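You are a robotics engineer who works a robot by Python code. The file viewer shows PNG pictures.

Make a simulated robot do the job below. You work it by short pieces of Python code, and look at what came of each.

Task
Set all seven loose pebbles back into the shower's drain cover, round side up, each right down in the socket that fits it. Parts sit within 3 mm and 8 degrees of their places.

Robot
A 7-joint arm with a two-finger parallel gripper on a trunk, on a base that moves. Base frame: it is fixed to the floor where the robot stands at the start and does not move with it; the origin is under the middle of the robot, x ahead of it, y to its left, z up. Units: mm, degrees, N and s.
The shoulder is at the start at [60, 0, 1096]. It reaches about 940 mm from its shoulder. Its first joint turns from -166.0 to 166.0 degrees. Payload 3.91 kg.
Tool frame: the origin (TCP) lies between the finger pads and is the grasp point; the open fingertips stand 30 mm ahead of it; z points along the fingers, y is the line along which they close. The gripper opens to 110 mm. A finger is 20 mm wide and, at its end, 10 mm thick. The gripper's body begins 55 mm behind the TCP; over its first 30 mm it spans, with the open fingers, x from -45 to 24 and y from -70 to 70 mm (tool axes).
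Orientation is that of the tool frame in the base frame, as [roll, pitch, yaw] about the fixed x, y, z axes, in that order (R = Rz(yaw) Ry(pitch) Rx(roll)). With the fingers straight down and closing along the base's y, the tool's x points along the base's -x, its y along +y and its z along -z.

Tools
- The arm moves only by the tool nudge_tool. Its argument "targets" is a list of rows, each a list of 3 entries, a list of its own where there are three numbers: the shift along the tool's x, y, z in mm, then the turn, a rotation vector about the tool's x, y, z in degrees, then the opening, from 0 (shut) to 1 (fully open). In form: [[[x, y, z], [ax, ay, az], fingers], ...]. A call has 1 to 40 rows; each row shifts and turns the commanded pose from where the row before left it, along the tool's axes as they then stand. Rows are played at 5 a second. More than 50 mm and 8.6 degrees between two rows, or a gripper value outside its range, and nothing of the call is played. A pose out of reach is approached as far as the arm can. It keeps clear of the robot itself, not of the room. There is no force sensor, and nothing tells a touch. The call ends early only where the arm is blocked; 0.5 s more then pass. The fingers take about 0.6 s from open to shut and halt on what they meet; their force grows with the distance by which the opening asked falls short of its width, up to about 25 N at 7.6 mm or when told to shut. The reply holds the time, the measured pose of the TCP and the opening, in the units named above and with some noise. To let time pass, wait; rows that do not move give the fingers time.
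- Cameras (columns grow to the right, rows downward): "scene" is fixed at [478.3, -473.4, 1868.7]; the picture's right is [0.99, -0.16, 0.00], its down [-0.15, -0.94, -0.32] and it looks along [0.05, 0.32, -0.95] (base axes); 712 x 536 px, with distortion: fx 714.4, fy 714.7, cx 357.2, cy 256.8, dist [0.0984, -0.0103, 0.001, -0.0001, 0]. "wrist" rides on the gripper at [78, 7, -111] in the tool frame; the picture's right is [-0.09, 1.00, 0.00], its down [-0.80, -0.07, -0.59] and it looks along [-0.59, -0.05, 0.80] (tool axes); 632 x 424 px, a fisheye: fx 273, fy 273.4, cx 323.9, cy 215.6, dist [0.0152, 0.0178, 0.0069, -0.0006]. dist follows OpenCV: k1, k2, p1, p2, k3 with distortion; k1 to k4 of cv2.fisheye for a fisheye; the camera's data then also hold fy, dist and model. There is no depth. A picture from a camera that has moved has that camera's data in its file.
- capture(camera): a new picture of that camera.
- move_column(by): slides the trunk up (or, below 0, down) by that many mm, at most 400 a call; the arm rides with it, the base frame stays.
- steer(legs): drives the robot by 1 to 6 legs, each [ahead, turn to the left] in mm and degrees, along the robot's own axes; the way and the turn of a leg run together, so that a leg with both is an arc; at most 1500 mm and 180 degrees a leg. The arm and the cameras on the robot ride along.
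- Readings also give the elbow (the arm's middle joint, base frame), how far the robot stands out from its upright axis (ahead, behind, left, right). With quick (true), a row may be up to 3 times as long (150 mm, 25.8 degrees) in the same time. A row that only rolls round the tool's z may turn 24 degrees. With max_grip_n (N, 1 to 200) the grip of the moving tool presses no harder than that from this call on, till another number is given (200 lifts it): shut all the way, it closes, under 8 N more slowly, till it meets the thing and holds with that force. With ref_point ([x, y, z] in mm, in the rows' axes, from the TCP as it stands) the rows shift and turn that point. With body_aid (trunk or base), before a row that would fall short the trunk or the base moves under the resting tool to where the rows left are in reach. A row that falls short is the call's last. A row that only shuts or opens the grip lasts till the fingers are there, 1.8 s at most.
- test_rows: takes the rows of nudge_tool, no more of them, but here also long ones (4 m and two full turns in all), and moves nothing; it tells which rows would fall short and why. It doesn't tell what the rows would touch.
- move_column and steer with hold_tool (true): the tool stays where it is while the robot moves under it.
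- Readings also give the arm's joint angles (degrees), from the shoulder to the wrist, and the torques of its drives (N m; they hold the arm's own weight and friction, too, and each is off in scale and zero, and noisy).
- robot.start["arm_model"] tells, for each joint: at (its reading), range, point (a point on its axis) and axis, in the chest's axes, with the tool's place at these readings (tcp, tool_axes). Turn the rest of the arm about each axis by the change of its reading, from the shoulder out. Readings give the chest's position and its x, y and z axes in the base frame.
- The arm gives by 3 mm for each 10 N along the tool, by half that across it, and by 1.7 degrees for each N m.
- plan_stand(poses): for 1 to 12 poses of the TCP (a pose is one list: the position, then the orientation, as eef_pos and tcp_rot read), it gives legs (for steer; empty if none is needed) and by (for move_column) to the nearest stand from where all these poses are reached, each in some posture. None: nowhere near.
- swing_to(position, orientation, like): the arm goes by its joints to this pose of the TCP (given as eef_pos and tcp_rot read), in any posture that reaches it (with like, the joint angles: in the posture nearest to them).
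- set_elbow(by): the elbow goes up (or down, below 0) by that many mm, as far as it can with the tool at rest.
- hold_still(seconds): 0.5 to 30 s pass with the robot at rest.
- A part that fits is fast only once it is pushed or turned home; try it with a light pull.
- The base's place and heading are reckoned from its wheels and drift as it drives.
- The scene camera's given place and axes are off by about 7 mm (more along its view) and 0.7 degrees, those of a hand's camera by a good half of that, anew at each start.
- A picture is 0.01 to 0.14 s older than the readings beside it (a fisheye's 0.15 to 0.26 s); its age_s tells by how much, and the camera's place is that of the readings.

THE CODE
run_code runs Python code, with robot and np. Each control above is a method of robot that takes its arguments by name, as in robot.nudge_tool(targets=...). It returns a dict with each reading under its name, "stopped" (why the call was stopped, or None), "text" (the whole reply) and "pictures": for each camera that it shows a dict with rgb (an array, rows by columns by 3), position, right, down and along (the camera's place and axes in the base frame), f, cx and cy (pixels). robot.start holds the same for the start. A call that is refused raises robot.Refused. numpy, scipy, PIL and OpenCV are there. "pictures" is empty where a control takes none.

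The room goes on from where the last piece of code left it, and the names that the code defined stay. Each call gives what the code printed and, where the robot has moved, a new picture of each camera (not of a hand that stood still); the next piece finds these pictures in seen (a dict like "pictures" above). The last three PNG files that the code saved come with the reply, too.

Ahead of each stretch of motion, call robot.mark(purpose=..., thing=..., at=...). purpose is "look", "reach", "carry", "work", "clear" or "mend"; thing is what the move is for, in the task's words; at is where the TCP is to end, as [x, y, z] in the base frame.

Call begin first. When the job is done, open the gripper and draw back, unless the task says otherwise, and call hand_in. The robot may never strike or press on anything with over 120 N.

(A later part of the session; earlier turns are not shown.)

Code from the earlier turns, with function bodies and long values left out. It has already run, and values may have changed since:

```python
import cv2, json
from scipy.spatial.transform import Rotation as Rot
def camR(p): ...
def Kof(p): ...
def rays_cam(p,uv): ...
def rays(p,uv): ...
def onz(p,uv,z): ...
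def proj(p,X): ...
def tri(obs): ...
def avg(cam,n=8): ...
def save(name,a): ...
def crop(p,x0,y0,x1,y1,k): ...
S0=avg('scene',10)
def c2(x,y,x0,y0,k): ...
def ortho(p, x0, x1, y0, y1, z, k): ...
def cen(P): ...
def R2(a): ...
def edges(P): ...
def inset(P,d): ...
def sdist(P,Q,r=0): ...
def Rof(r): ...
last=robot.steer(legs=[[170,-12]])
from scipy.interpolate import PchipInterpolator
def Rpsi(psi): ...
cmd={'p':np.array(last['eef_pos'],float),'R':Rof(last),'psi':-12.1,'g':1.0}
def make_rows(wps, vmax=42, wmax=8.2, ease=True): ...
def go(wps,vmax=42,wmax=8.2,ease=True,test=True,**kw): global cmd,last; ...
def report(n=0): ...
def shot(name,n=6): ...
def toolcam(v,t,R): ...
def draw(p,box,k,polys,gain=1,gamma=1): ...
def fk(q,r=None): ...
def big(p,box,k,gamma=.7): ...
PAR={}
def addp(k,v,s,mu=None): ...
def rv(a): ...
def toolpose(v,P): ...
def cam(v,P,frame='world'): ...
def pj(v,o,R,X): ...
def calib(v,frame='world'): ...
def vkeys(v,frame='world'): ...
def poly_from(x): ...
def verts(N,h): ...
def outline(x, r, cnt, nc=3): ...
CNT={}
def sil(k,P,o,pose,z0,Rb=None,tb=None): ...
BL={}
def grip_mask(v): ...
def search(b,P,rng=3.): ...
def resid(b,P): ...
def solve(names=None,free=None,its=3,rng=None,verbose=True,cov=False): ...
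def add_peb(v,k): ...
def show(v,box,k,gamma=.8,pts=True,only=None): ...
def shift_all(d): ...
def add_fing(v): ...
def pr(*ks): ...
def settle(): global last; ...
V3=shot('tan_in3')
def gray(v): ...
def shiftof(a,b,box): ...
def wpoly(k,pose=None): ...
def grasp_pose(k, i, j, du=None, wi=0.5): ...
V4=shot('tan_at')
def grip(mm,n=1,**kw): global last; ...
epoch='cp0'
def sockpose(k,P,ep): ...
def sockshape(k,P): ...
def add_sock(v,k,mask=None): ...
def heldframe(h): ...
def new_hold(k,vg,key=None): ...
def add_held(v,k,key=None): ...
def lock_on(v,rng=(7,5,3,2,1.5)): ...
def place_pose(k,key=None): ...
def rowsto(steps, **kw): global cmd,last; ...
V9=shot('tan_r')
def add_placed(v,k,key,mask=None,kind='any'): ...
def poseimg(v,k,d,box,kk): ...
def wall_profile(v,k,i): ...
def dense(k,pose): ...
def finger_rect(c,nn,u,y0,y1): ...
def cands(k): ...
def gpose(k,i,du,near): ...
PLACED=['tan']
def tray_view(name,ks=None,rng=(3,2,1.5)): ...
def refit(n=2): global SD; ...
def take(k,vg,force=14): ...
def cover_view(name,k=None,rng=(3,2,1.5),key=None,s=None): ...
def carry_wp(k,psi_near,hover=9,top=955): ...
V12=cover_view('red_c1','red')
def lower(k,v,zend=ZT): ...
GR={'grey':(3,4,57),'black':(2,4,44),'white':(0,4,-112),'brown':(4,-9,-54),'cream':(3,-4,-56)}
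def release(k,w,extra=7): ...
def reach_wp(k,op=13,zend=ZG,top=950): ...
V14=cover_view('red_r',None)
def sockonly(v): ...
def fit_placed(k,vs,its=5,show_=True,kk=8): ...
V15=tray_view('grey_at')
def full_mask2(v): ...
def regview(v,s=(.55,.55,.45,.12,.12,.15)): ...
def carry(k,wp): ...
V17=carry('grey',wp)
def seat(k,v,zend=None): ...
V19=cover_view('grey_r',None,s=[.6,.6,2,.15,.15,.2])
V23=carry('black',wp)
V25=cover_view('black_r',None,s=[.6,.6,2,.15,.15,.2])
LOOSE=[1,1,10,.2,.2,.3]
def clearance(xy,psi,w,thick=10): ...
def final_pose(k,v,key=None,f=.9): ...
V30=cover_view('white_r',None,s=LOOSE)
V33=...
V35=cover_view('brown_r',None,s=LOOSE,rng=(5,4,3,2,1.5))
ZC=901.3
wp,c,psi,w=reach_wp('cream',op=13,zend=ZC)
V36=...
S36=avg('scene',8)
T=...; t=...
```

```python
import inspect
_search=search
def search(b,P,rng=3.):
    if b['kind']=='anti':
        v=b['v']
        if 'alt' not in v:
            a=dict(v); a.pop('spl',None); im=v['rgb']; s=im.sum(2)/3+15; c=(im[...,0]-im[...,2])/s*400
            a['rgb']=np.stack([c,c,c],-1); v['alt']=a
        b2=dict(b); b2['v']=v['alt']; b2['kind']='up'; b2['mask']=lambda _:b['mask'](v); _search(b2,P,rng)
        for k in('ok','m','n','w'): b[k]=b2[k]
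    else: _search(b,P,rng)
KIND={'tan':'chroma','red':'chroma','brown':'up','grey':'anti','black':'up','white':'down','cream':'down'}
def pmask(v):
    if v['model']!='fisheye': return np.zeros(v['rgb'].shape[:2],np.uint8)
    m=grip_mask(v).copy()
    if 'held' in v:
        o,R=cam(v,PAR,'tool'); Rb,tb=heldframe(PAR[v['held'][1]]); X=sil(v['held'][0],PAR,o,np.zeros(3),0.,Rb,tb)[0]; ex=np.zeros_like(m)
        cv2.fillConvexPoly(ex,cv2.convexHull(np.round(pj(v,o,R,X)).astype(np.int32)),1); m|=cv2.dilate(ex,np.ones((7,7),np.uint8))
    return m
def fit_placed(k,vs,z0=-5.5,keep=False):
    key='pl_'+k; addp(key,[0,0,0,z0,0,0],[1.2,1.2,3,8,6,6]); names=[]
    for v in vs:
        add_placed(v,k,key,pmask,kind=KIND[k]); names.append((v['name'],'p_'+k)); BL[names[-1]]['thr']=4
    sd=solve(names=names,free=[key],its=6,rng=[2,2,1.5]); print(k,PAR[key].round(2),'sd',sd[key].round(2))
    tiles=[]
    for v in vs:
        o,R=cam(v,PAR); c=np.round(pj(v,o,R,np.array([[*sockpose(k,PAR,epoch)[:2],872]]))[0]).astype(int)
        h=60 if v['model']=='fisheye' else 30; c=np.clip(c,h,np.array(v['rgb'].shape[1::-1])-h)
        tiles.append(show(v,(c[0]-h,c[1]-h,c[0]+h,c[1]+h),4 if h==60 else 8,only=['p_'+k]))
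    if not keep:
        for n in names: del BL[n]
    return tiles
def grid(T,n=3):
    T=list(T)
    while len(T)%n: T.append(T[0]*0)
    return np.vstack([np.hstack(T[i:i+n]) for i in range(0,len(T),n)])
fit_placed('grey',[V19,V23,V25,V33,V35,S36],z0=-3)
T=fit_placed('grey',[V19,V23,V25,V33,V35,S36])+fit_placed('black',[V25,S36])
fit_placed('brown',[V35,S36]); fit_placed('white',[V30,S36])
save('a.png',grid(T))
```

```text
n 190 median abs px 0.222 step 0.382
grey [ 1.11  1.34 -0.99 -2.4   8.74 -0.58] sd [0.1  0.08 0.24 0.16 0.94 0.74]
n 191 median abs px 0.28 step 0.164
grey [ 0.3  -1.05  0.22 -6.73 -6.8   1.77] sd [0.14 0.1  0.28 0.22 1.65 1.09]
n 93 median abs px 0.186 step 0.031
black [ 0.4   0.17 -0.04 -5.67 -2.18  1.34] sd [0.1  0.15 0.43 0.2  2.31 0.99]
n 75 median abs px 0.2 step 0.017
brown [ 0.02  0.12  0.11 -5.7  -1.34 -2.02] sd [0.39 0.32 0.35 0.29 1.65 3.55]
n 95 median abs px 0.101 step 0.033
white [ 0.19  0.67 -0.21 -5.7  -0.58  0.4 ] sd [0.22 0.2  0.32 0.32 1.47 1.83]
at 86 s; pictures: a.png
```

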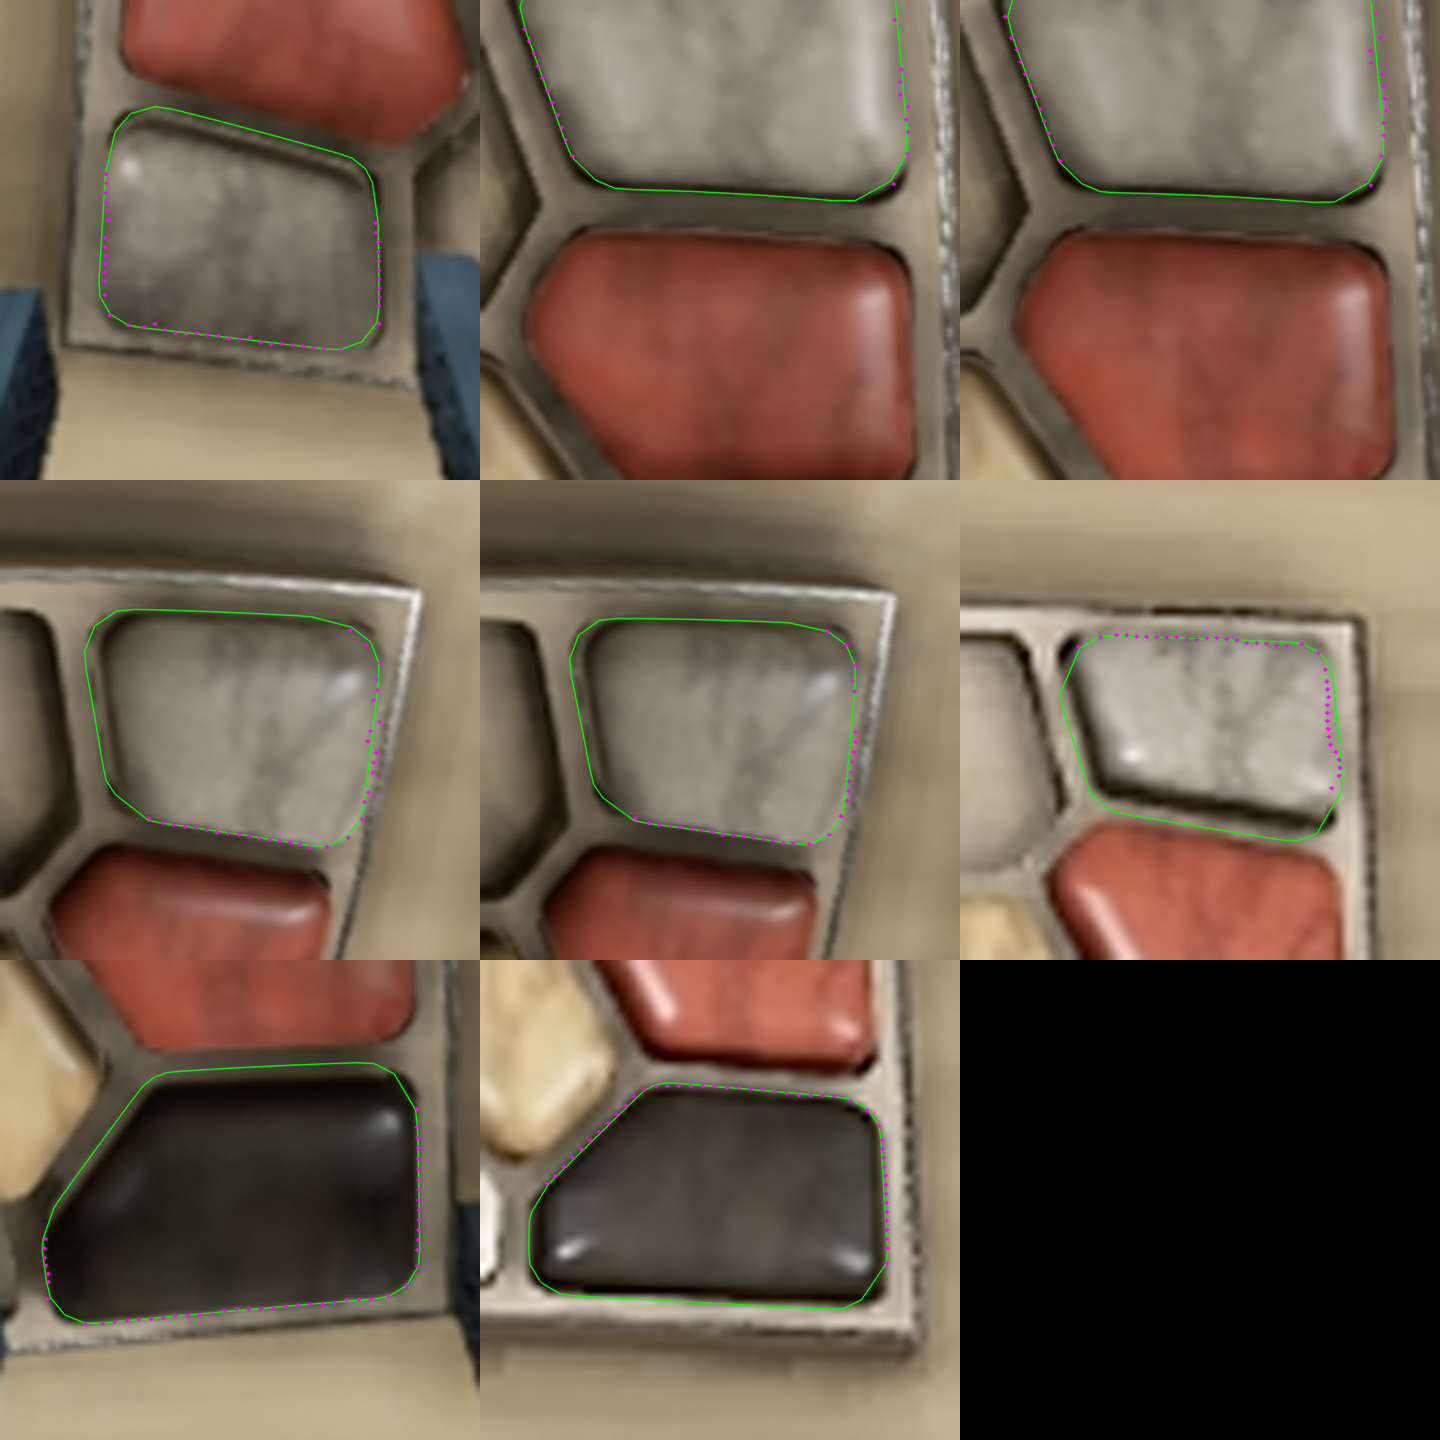

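```python
def Rpt(psi,tilt): return Rpsi(psi)@rv([tilt,0,0])
def make_rows_t(wps,vmax=42,wmax=8.0):
    P=np.array([np.r_[cmd['p'],cmd['psi'],cmd['g'],cmd.get('tilt',0)]]+[np.r_[np.array(p,float),psi,g/110.,tl] for p,psi,g,tl in wps]); d=np.diff(P,axis=0)
    L=lambda d,e:np.maximum.reduce([np.linalg.norm(d[:,:3],axis=1)/vmax,np.hypot(d[:,3],d[:,5])/wmax,np.full(len(d),e)])
    t=np.r_[0,np.cumsum(L(d,1e-3))]; f=PchipInterpolator(t,P,axis=0); tt=np.linspace(0,t[-1],600); s=np.r_[0,np.cumsum(L(np.diff(f(tt),axis=0),1e-7))]
    n=max(1,int(np.ceil(s[-1]+1.1))); w=np.ones(n)
    if n>=3: w[0]=.55; w[-1]=.4
    Q=f(np.interp(np.r_[0,np.cumsum(w)]/w.sum()*s[-1],s,tt)); Q[-1]=P[-1]
    return [(q[:3],q[3],q[4]*110,q[5]) for q in Q[1:]]
def rows_t(steps,test=False,**kw):
    global last,cmd
    rows=[]; p=cmd['p'].copy(); R=cmd['R'].copy()
    for q,ps,g,tl in steps:
        Rn=Rpt(ps,tl); q=np.array(q,float); rows.append([[float(a) for a in R.T@(q-p)],[float(a) for a in Rot.from_matrix(R.T@Rn).as_rotvec(degrees=True)],float(np.clip(g/110,0,1))]); p=q; R=Rn
    if test: t=robot.test_rows(targets=rows); print(len(rows),t['text']); return t
    last=robot.nudge_tool(targets=rows,**kw); cmd={'p':p.copy(),'R':R,'psi':float(ps),'g':g/110,'tilt':tl}; report(len(rows))
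TILT=-4.5
def cream_pose(dz,v=None):
    h=PAR['h_cream']; s=sockpose('cream',PAR,epoch); psi=s[2]-h[2]-180; psi=-192+(psi+192+180)%360-180
    Rb,tb=heldframe(h); p=np.r_[s[:2],PAR['cov'][0]+dz]-Rpt(psi,TILT)@tb
    if v is not None: d=PAR['v_'+v['name']]; p=p-.9*d[:3]; psi-=.9*d[5]
    return p,psi
def heights(p,psi):
    R=Rpt(psi,TILT); Rb,tb=heldframe(PAR['h_cream']); o=outline(PAR['sh_cream'],7.4,CNT['cream'])[0]; B=(np.c_[o,np.zeros(len(o))]@Rb.T+tb)@R.T+p
    F=np.array([[0,y,31] for y in(-34.2,-24.2,24.2,34.2)])@R.T+p
    print('pebble bottom over rim',(B[:,2].min()-PAR['cov'][0]).round(1),(B[:,2].max()-PAR['cov'][0]).round(1),'fingertips over rim',(F[:,2]-PAR['cov'][0]).round(1), 'y',F[:,1].round(1))
heights(*cream_pose(-1.2))
ph,psi=cream_pose(9); p=cmd['p']; d=ph[:2]-p[:2]; d/=np.linalg.norm(d); c0=cmd['psi']; dp=psi-c0
wp=[([*(p[:2]+d),p[2]+24],c0+dp*.01,0,0),([*(p[:2]+d*35),957],c0+dp*.14,0,TILT*.1),([*(ph[:2]-d*28),957],psi-dp*.1,0,TILT*.9),(ph+[0,0,21],psi,0,TILT),(ph,psi,0,TILT)]
st=make_rows_t(wp); t=rows_t(st,test=True)
if 'every row' in t['text']:
    robot.mark(purpose='carry',thing='cream pebble',at=[float(a) for a in cream_pose(-1.2)[0]])
    rows_t(st); settle(); BL.pop(('cream_held','h_cream'),None); print('before',PAR['h_cream'].round(2))
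    V38=cover_view('cream_c1','cream'); print('after',PAR['h_cream'].round(2))
    save('a.png',show(V38,(230,0,560,260),4.5))
```

```text
pebble bottom over rim -2.9 0.8 fingertips over rim [1.4 2.2 6.  6.7] y [-17.9 -27.6 -74.7 -84.4]
20 every row is in reach
rows 20 t 90.9 pos [796.6, -49.2, 918.5] err [-0.5 -0.4  0.7] rot err [ 0.1  -0.02  0.15] w 48.2 stopped None 
  q [-46.2, 61.0, -57.7, 88.1, 51.5, 61.4, 157.4] tq [-0.67, -22.71, -8.28, -4.34, -0.13, 0.0, 0.0]
rows 0 t 91.4 pos [796.6, -49.2, 918.2] err [-0.5 -0.4  0.4] rot err [ 0.2  -0.04 -0.35] w 48.2 stopped None 
  q [-46.2, 61.1, -57.8, 88.0, 51.6, 61.6, 157.9] tq [-0.46, -22.33, -8.36, -4.91, 0.0, 0.05, 0.05]
before [  3.14   1.85  10.93 -36.14   0.16   0.05]
lock [ 0.02  0.07 -0.09  0.   -0.    0.09]
after [  3.28   1.71  11.21 -36.05  -0.05   0.09]
at 91 s; pictures: scene, wrist, a.png
```

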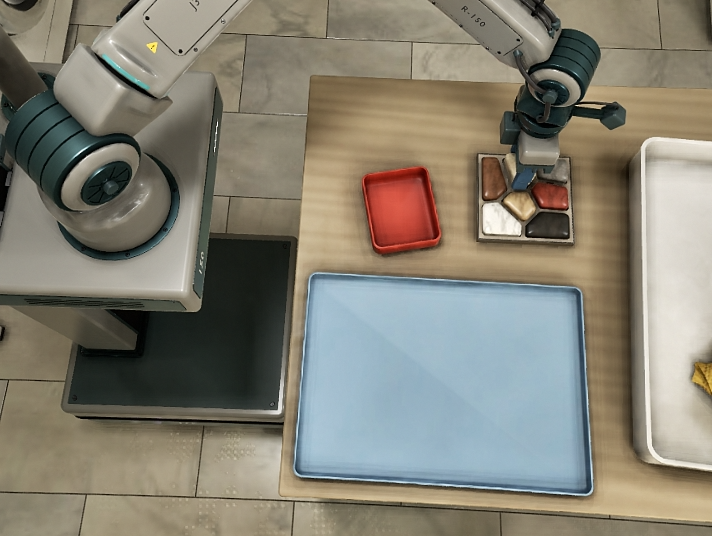

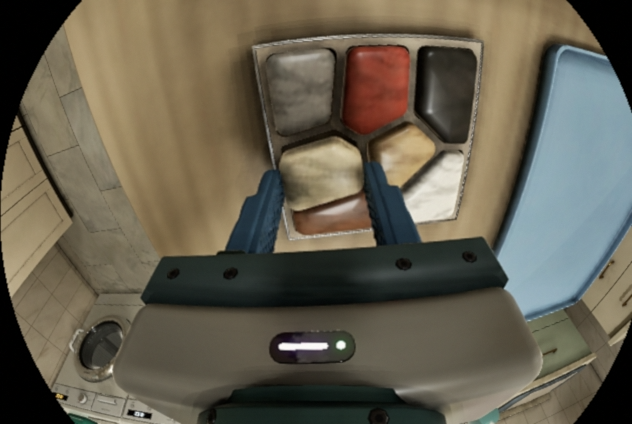

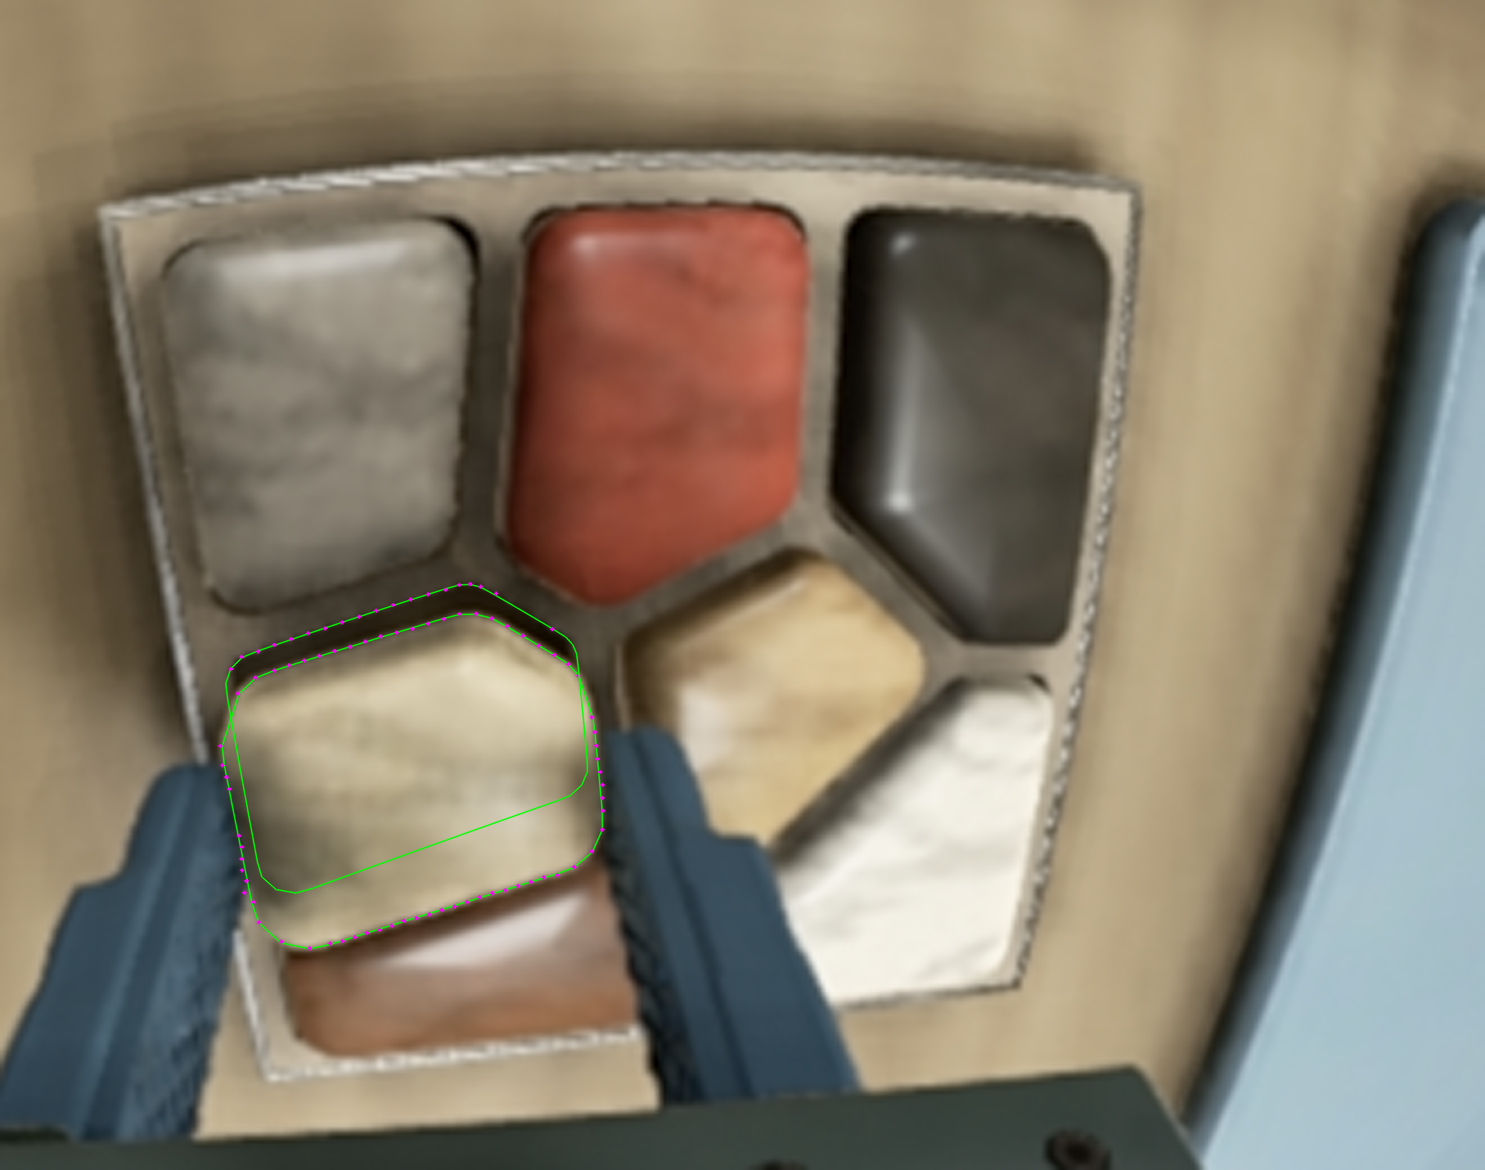

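```python
def anchor(v,ks=('red','tan','black','white'),rng=(2,1.5,1.5)):
    for k in ks: add_placed(v,k,'pl_'+k,pmask,kind=KIND[k]); BL[(v['name'],'p_'+k)]['thr']=4; BL[(v['name'],'p_'+k)]['sig']=.8
    names=[n for n,b in BL.items() if b['v'] is v and b['frame']=='world']
    sd=solve(names=names,free=['v_'+v['name']],its=len(rng)+1,rng=list(rng)); print('pose',PAR['v_'+v['name']].round(2),sd['v_'+v['name']].round(2))
anchor(V38)
p1,psi=cream_pose(-1.0,V38); print(p1,psi,cmd['p'],cmd['psi'])
if np.linalg.norm(p1[:2]-cmd['p'][:2])<1.2:
    rows_t([(p1+[0,0,dz],psi,0,TILT) for dz in(7.5,5,3,1.3,0)]); settle()
    V39=shot('cream_c2'); regview(V39,[.6,.6,2,.15,.15,.2]); V39['held']=('cream','h_cream'); V39['placed']=list(PLACED); V39['epoch']=epoch
    anchor(V39,rng=(3,2,1.5,1.5))
    o,R=cam(V39,PAR,'tool'); Rb,tb=heldframe(PAR['h_cream']); X=sil('cream',PAR,o,np.zeros(3),0.,Rb,tb)[0]; box=(255,105,405,245)
    save('a.png',np.hstack([draw(V39,box,5,[(pj(V39,o,R,X),(0,255,0),'closed')],gamma=.7),draw(V39,box,5,[],gamma=.7)]))
```

```text
n 154 median abs px 0.196 step 0.003
pose [-0.08  0.07 -0.51  0.1   0.01  0.12] [0.15 0.16 0.31 0.11 0.11 0.08]
[797.10469992 -48.69687613 908.16474862] -193.0356821161161 [797.13926834 -48.80509213 917.80116205] -192.6462979804338
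rows 5 t 92.5 pos [796.1, -48.1, 908.6] err [-1.   0.6  0.4] rot err [ 0.19 -0.05  0.04] w 48.2 stopped None 
  q [-46.0, 61.8, -57.1, 88.1, 52.1, 60.7, 157.7] tq [-0.35, -22.46, -8.02, -4.52, 0.01, -0.09, 0.0]
rows 0 t 93.0 pos [796.2, -48.1, 908.6] err [-0.9  0.6  0.4] rot err [ 0.19 -0.05  0.04] w 48.2 stopped None 
  q [-46.0, 61.8, -57.1, 88.1, 52.1, 60.7, 157.7] tq [-0.54, -22.52, -7.96, -4.58, -0.06, 0.0, 0.04]
n 136 median abs px 0.197 step 0.006
pose [-0.41  0.25 -1.16  0.03  0.05  0.07] [0.24 0.18 0.44 0.14 0.13 0.11]
at 93 s; pictures: scene, wrist, a.png
```

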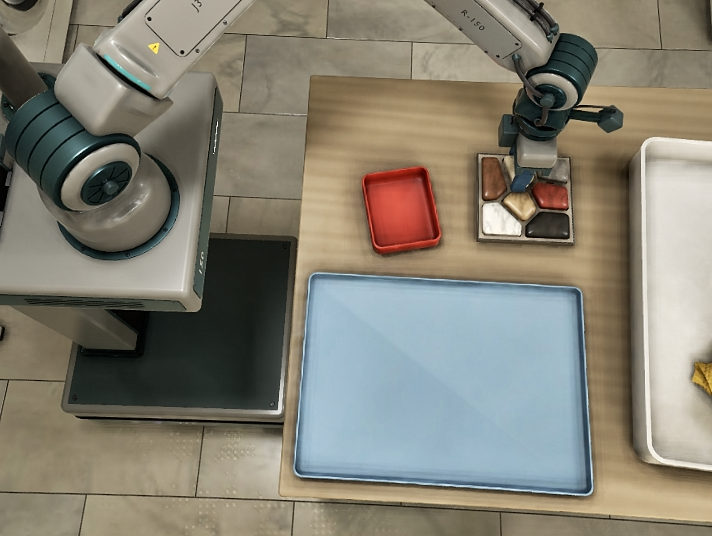

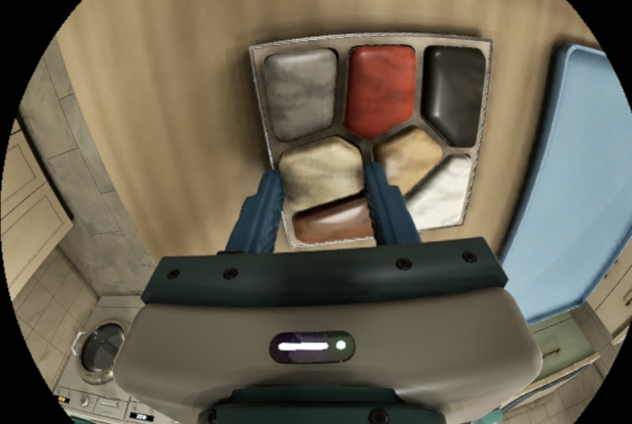

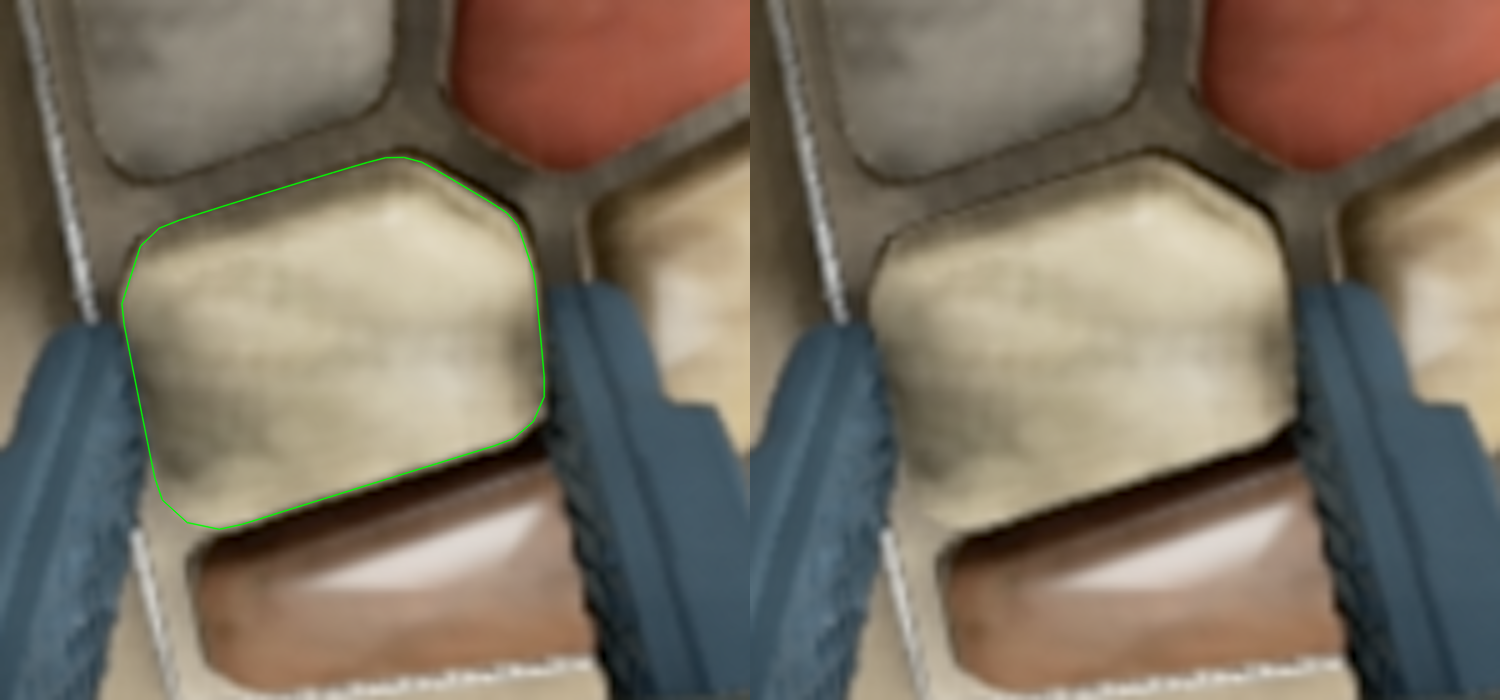

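```python
p=cmd['p'].copy(); ps=cmd['psi']
robot.mark(purpose='clear',thing='cream pebble',at=[float(p[0]),float(p[1]),float(p[2]+28)])
rows_t([(p,ps,51,TILT),(p,ps,53,TILT),(p,ps,53,TILT),(p+[0,0,1.5],ps,53,TILT),(p+[0,0,9],ps,53,TILT),(p+[0,0,20],ps,58,TILT*.8),(p+[0,0,28],ps,62,TILT*.6)]); PLACED.append('cream'); settle()
V40=shot('cream_r'); regview(V40,[.6,.6,1,.15,.15,.2]); anchor(V40,rng=(3,2,1.5,1.5))
S40=avg('scene',8); S40['R0']=S0['R0']; S40['name']='S40'
T=fit_placed('cream',[V40])
save('a.png',draw(V40,(245,20,485,230),6,[],gamma=.8)); save('b.png',T[0])
```

```text
rows 7 t 94.9 pos [796.6, -48.3, 936.6] err [-0.5  0.4  0.4] rot err [-0.27  0.16  0.14] w 61.7 stopped None 
  q [-46.0, 59.0, -58.0, 88.0, 50.8, 63.1, 157.8] tq [-0.26, -21.5, -7.46, -4.95, 0.0, 0.03, 0.08]
rows 0 t 95.4 pos [796.6, -48.2, 936.6] err [-0.5  0.5  0.4] rot err [-0.27  0.16  0.14] w 61.7 stopped None 
  q [-46.0, 59.0, -58.0, 88.0, 50.8, 63.1, 157.8] tq [-0.41, -21.8, -7.66, -4.67, -0.01, -0.01, 0.03]
n 130 median abs px 0.202 step 0.009
pose [-0.49  0.04 -0.1   0.04  0.1   0.09] [0.28 0.22 0.51 0.14 0.13 0.12]
n 47 median abs px 0.092 step 0.133
cream [ 0.2   0.62  0.5  -5.15  0.22 -1.03] sd [0.36 0.27 0.76 0.6  1.68 4.72]
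at 95 s; pictures: scene, wrist, a.png, b.png
```

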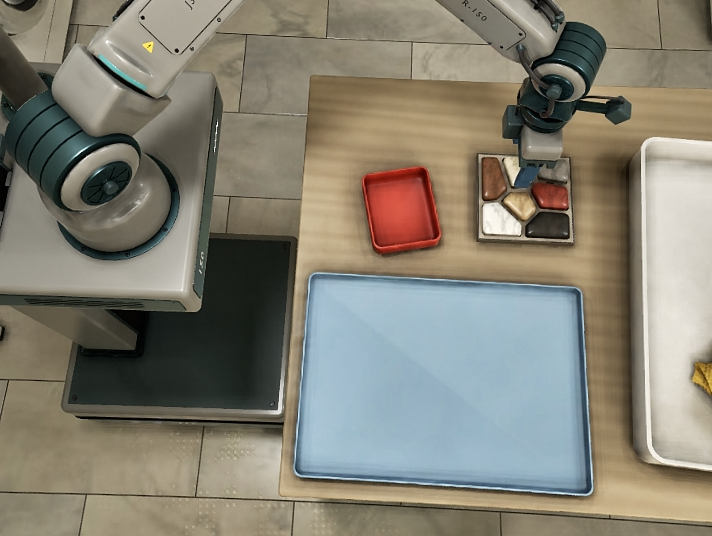

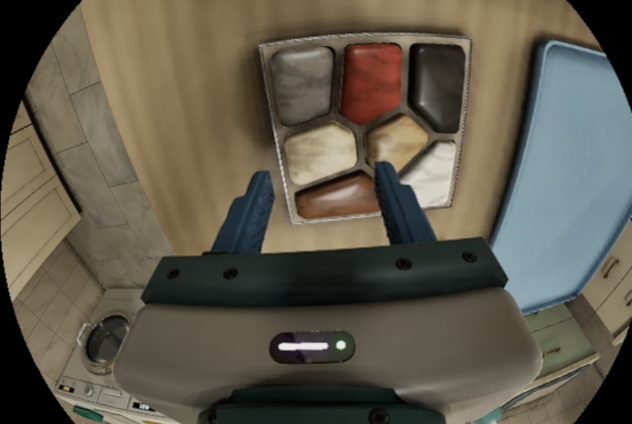

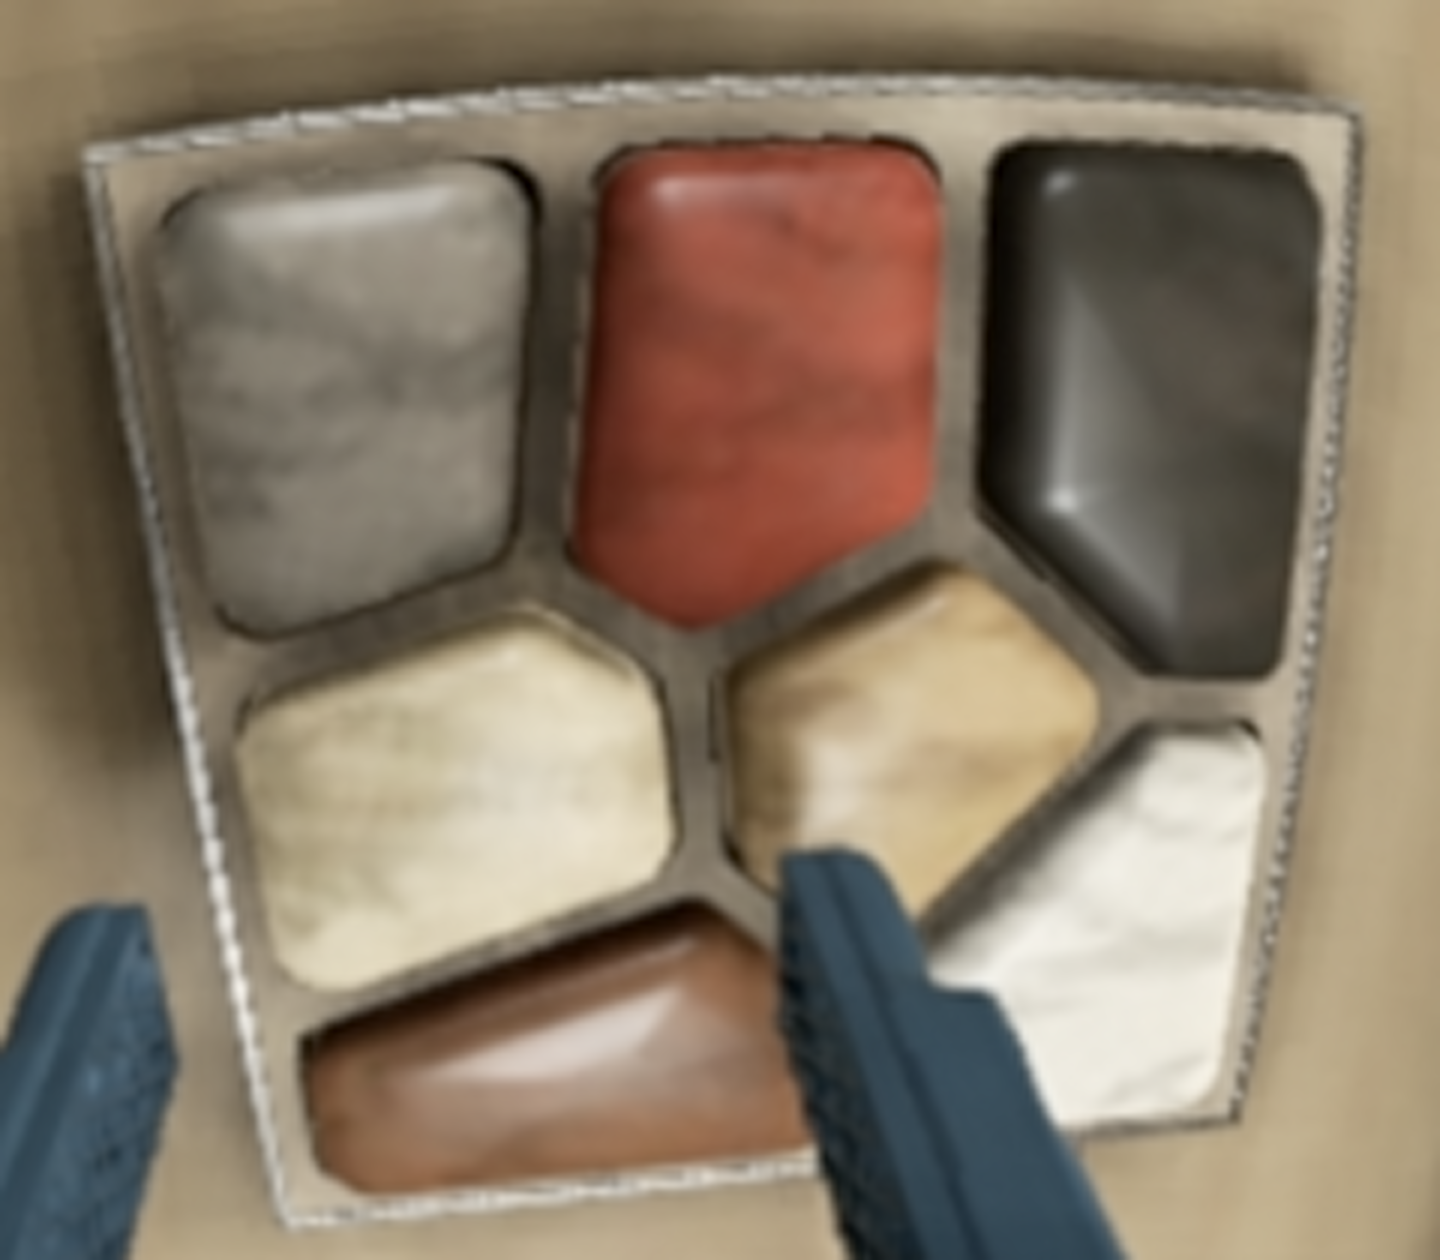

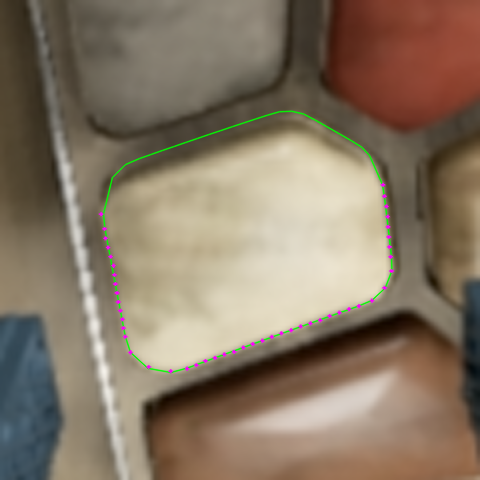

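```python
from scipy.ndimage import gaussian_filter
def sweep(vs,c,half,zs):
    out=[]; cs=[calib(v) for v in vs]
    for z in zs:
        ps=[]
        for p in cs:
            g=np.log(np.clip(ortho(p,c[0]-half-8,c[0]+half+8.01,c[1]-half-8,c[1]+half+8.01,z,2).mean(2),1,None)); g=(gaussian_filter(g,1.2)-gaussian_filter(g,5))[16:-16,16:-16]
            g=g-g.mean(); ps.append(g.ravel()/np.linalg.norm(g))
        ps=np.array(ps); C=ps@ps.T; out.append(C[np.triu_indices(len(ps),1)].mean())
    i=int(np.argmax(out)); return zs[i],round(float(out[i]),2)
offs=[(0,0),(-10,4),(10,4),(-8,-5),(8,-7)]
zs=np.arange(874,890,.25); s=sockpose('grey',PAR,epoch); po=PAR['po_grey']
for o in offs:
    a=sweep([V19,V33,V35,V38,V40],s[:2]+R2(s[2])@o,7,zs); b=sweep([V3,V4,V15],po[:2]+R2(po[2])@o,7,zs)
    print(o,'top over rim',round(a[0]-PAR['cov'][0],1),a[1],'| pebble height on tray',round(b[0]-PAR['ztray'][0],1),b[1],'| depth',round(a[0]-PAR['cov'][0]-b[0]+PAR['ztray'][0],1))
for k,vs in [('red',[V14,V19,V25,V35,V40]),('tan',[V9,V14,V19,V25])]:
    s=sockpose(k,PAR,epoch); a=sweep(vs,s[:2],8,zs); print(k,'top over rim',round(a[0]-PAR['cov'][0],1),a[1])
```

```text
(0, 0) top over rim 9.1 0.96 | pebble height on tray 14.3 0.97 | depth -5.2
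(-10, 4) top over rim 8.9 0.76 | pebble height on tray 14.3 0.77 | depth -5.4
(10, 4) top over rim 7.9 0.65 | pebble height on tray 15.3 0.48 | depth -7.4
(-8, -5) top over rim 7.9 0.9 | pebble height on tray 14.1 0.9 | depth -6.2
(8, -7) top over rim 8.9 0.86 | pebble height on tray 14.1 0.86 | depth -5.2
red top over rim 8.9 0.72
tan top over rim 8.9 0.85
at 95 s; pictures: none, as the robot has not moved
```

```python
ps=cmd['psi']; st=make_rows_t([([775,-40,1050],ps+8,110,0)],vmax=35); t=rows_t(st,test=True)
robot.mark(purpose='clear',thing='drain cover',at=[775,-40,1050])
rows_t(st); settle()
V41=shot('end'); regview(V41,[.6,.6,1,.15,.15,.2]); anchor(V41,rng=(3,2,1.5,1.5))
S41=avg('scene',8); S41['R0']=S0['R0']; S41['name']='S41'
for k in ['tan','red','black','white','brown','cream']: fit_placed(k,[V40,V41,S41])
print('cover shift px',shiftof(S0,S41,(470,238,582,250)),'tray',shiftof(S0,S41,(295,262,340,300)),'red box',shiftof(S0,S41,(355,160,450,260)))
save('a.png',crop(S41,465,140,590,255,8)); save('b.png',draw(V41,(245,10,445,190),6,[],gamma=.85))
```

```text
5 every row is in reach
rows 5 t 96.9 pos [774.2, -39.5, 1050.5] err [-0.8  0.5  0.5] rot err [ 0.09 -0.11  0.04] w 109.6 stopped None 
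  q [-49.9, 47.1, -63.1, 89.1, 43.7, 71.3, 152.4] tq [-0.65, -19.58, -6.69, -5.68, -0.05, -0.06, 0.0]
rows 0 t 97.4 pos [774.3, -39.4, 1050.3] err [-0.7  0.6  0.3] rot err [ 0.09 -0.11  0.04] w 109.6 stopped None 
  q [-49.9, 47.1, -63.1, 89.1, 43.7, 71.3, 152.4] tq [-0.44, -19.1, -6.87, -5.97, 0.02, 0.05, 0.04]
n 179 median abs px 0.2 step 0.004
pose [-0.26  0.48 -0.5   0.13  0.07  0.11] [0.39 0.39 0.56 0.12 0.12 0.12]
n 85 median abs px 0.102 step 0.089
tan [ 0.05 -1.21  0.89 -5.13 -0.22 -0.93] sd [0.21 0.19 0.81 0.24 1.88 2.56]
n 127 median abs px 0.099 step 0.039
red [-0.08  0.09 -0.26 -5.73  0.32  0.28] sd [0.13 0.15 0.41 0.22 1.74 1.23]
n 129 median abs px 0.1 step 0.027
black [ 0.45  0.01 -0.43 -5.4  -2.71  1.  ] sd [0.11 0.15 0.39 0.19 2.03 0.77]
n 109 median abs px 0.102 step 0.104
white [-0.02  0.86  0.11 -5.75 -0.25  0.35] sd [0.12 0.1  0.4  0.18 1.34 0.91]
n 110 median abs px 0.197 step 0.091
brown [-0.21  0.52  0.77 -5.5  -1.49  1.53] sd [0.23 0.14 0.43 0.26 0.85 2.59]
n 124 median abs px 0.103 step 0.109
cream [-0.11  0.82 -0.34 -5.52  2.14  1.59] sd [0.22 0.16 0.51 0.28 1.29 2.09]
cover shift px [ 0.077 -0.052] tray [0.024 0.014] red box [0.01  0.001]
at 97 s; pictures: scene, wrist, a.png, b.png
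```

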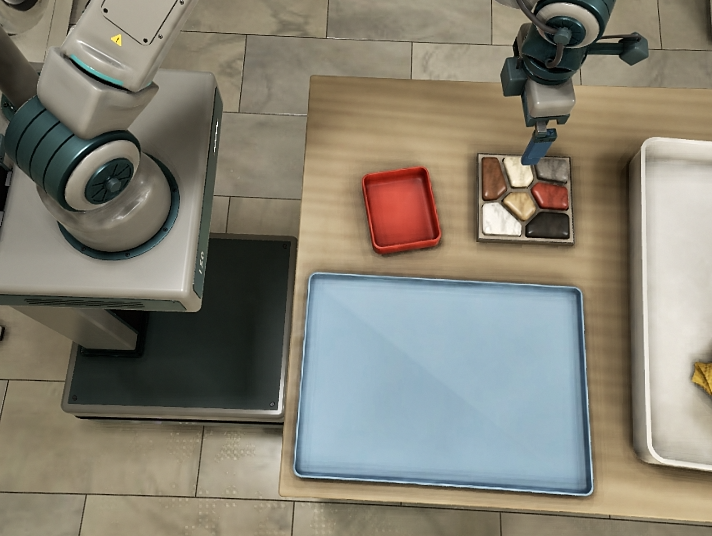

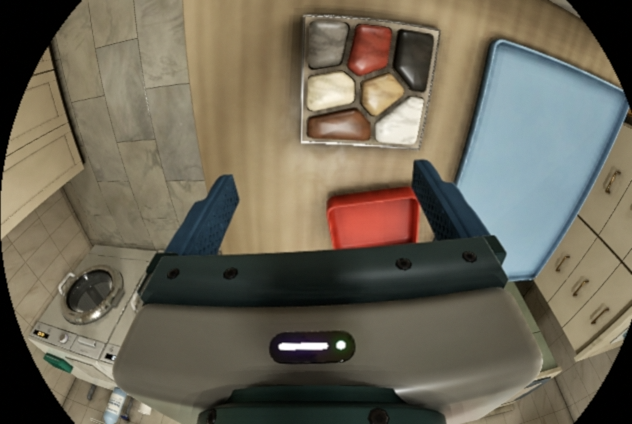

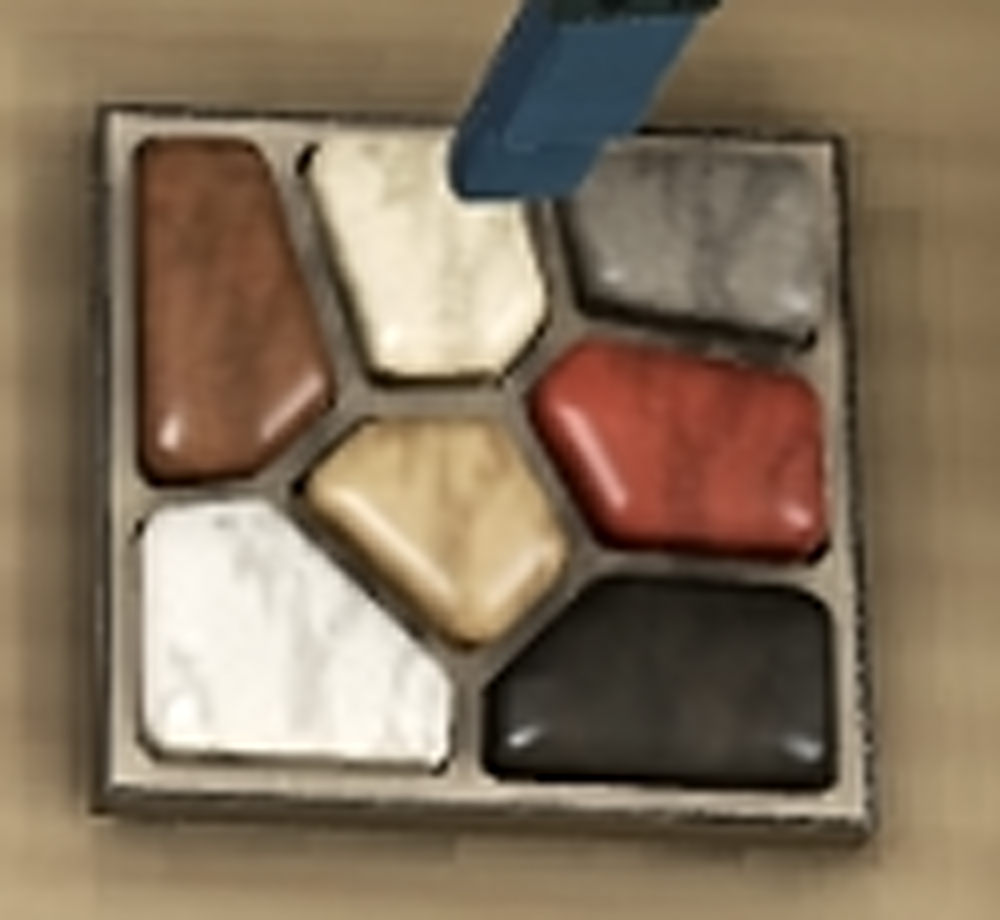

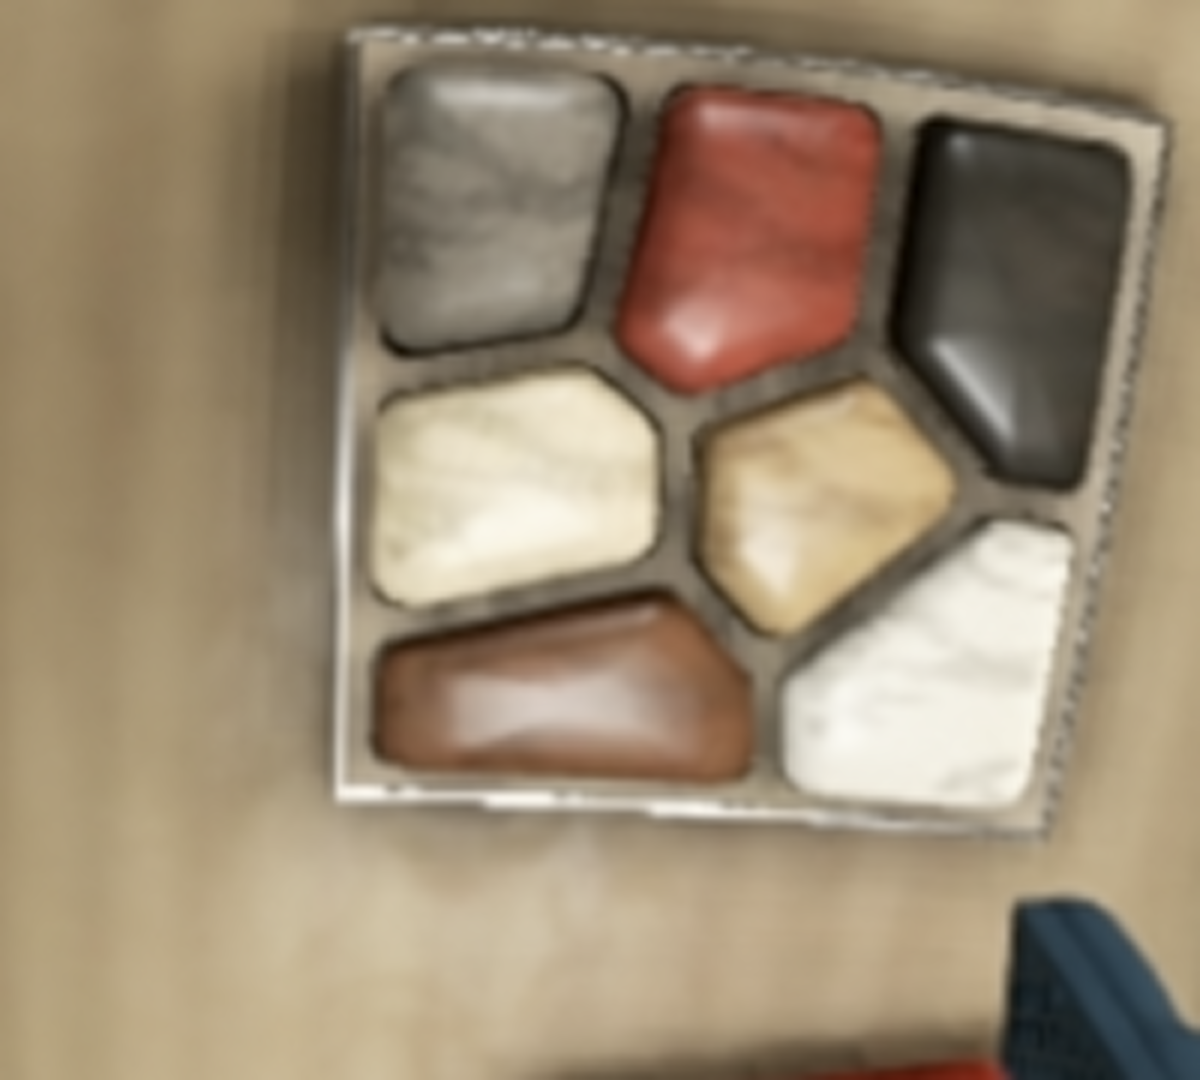

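Request:
hand_in()

```text
Handed in.
```

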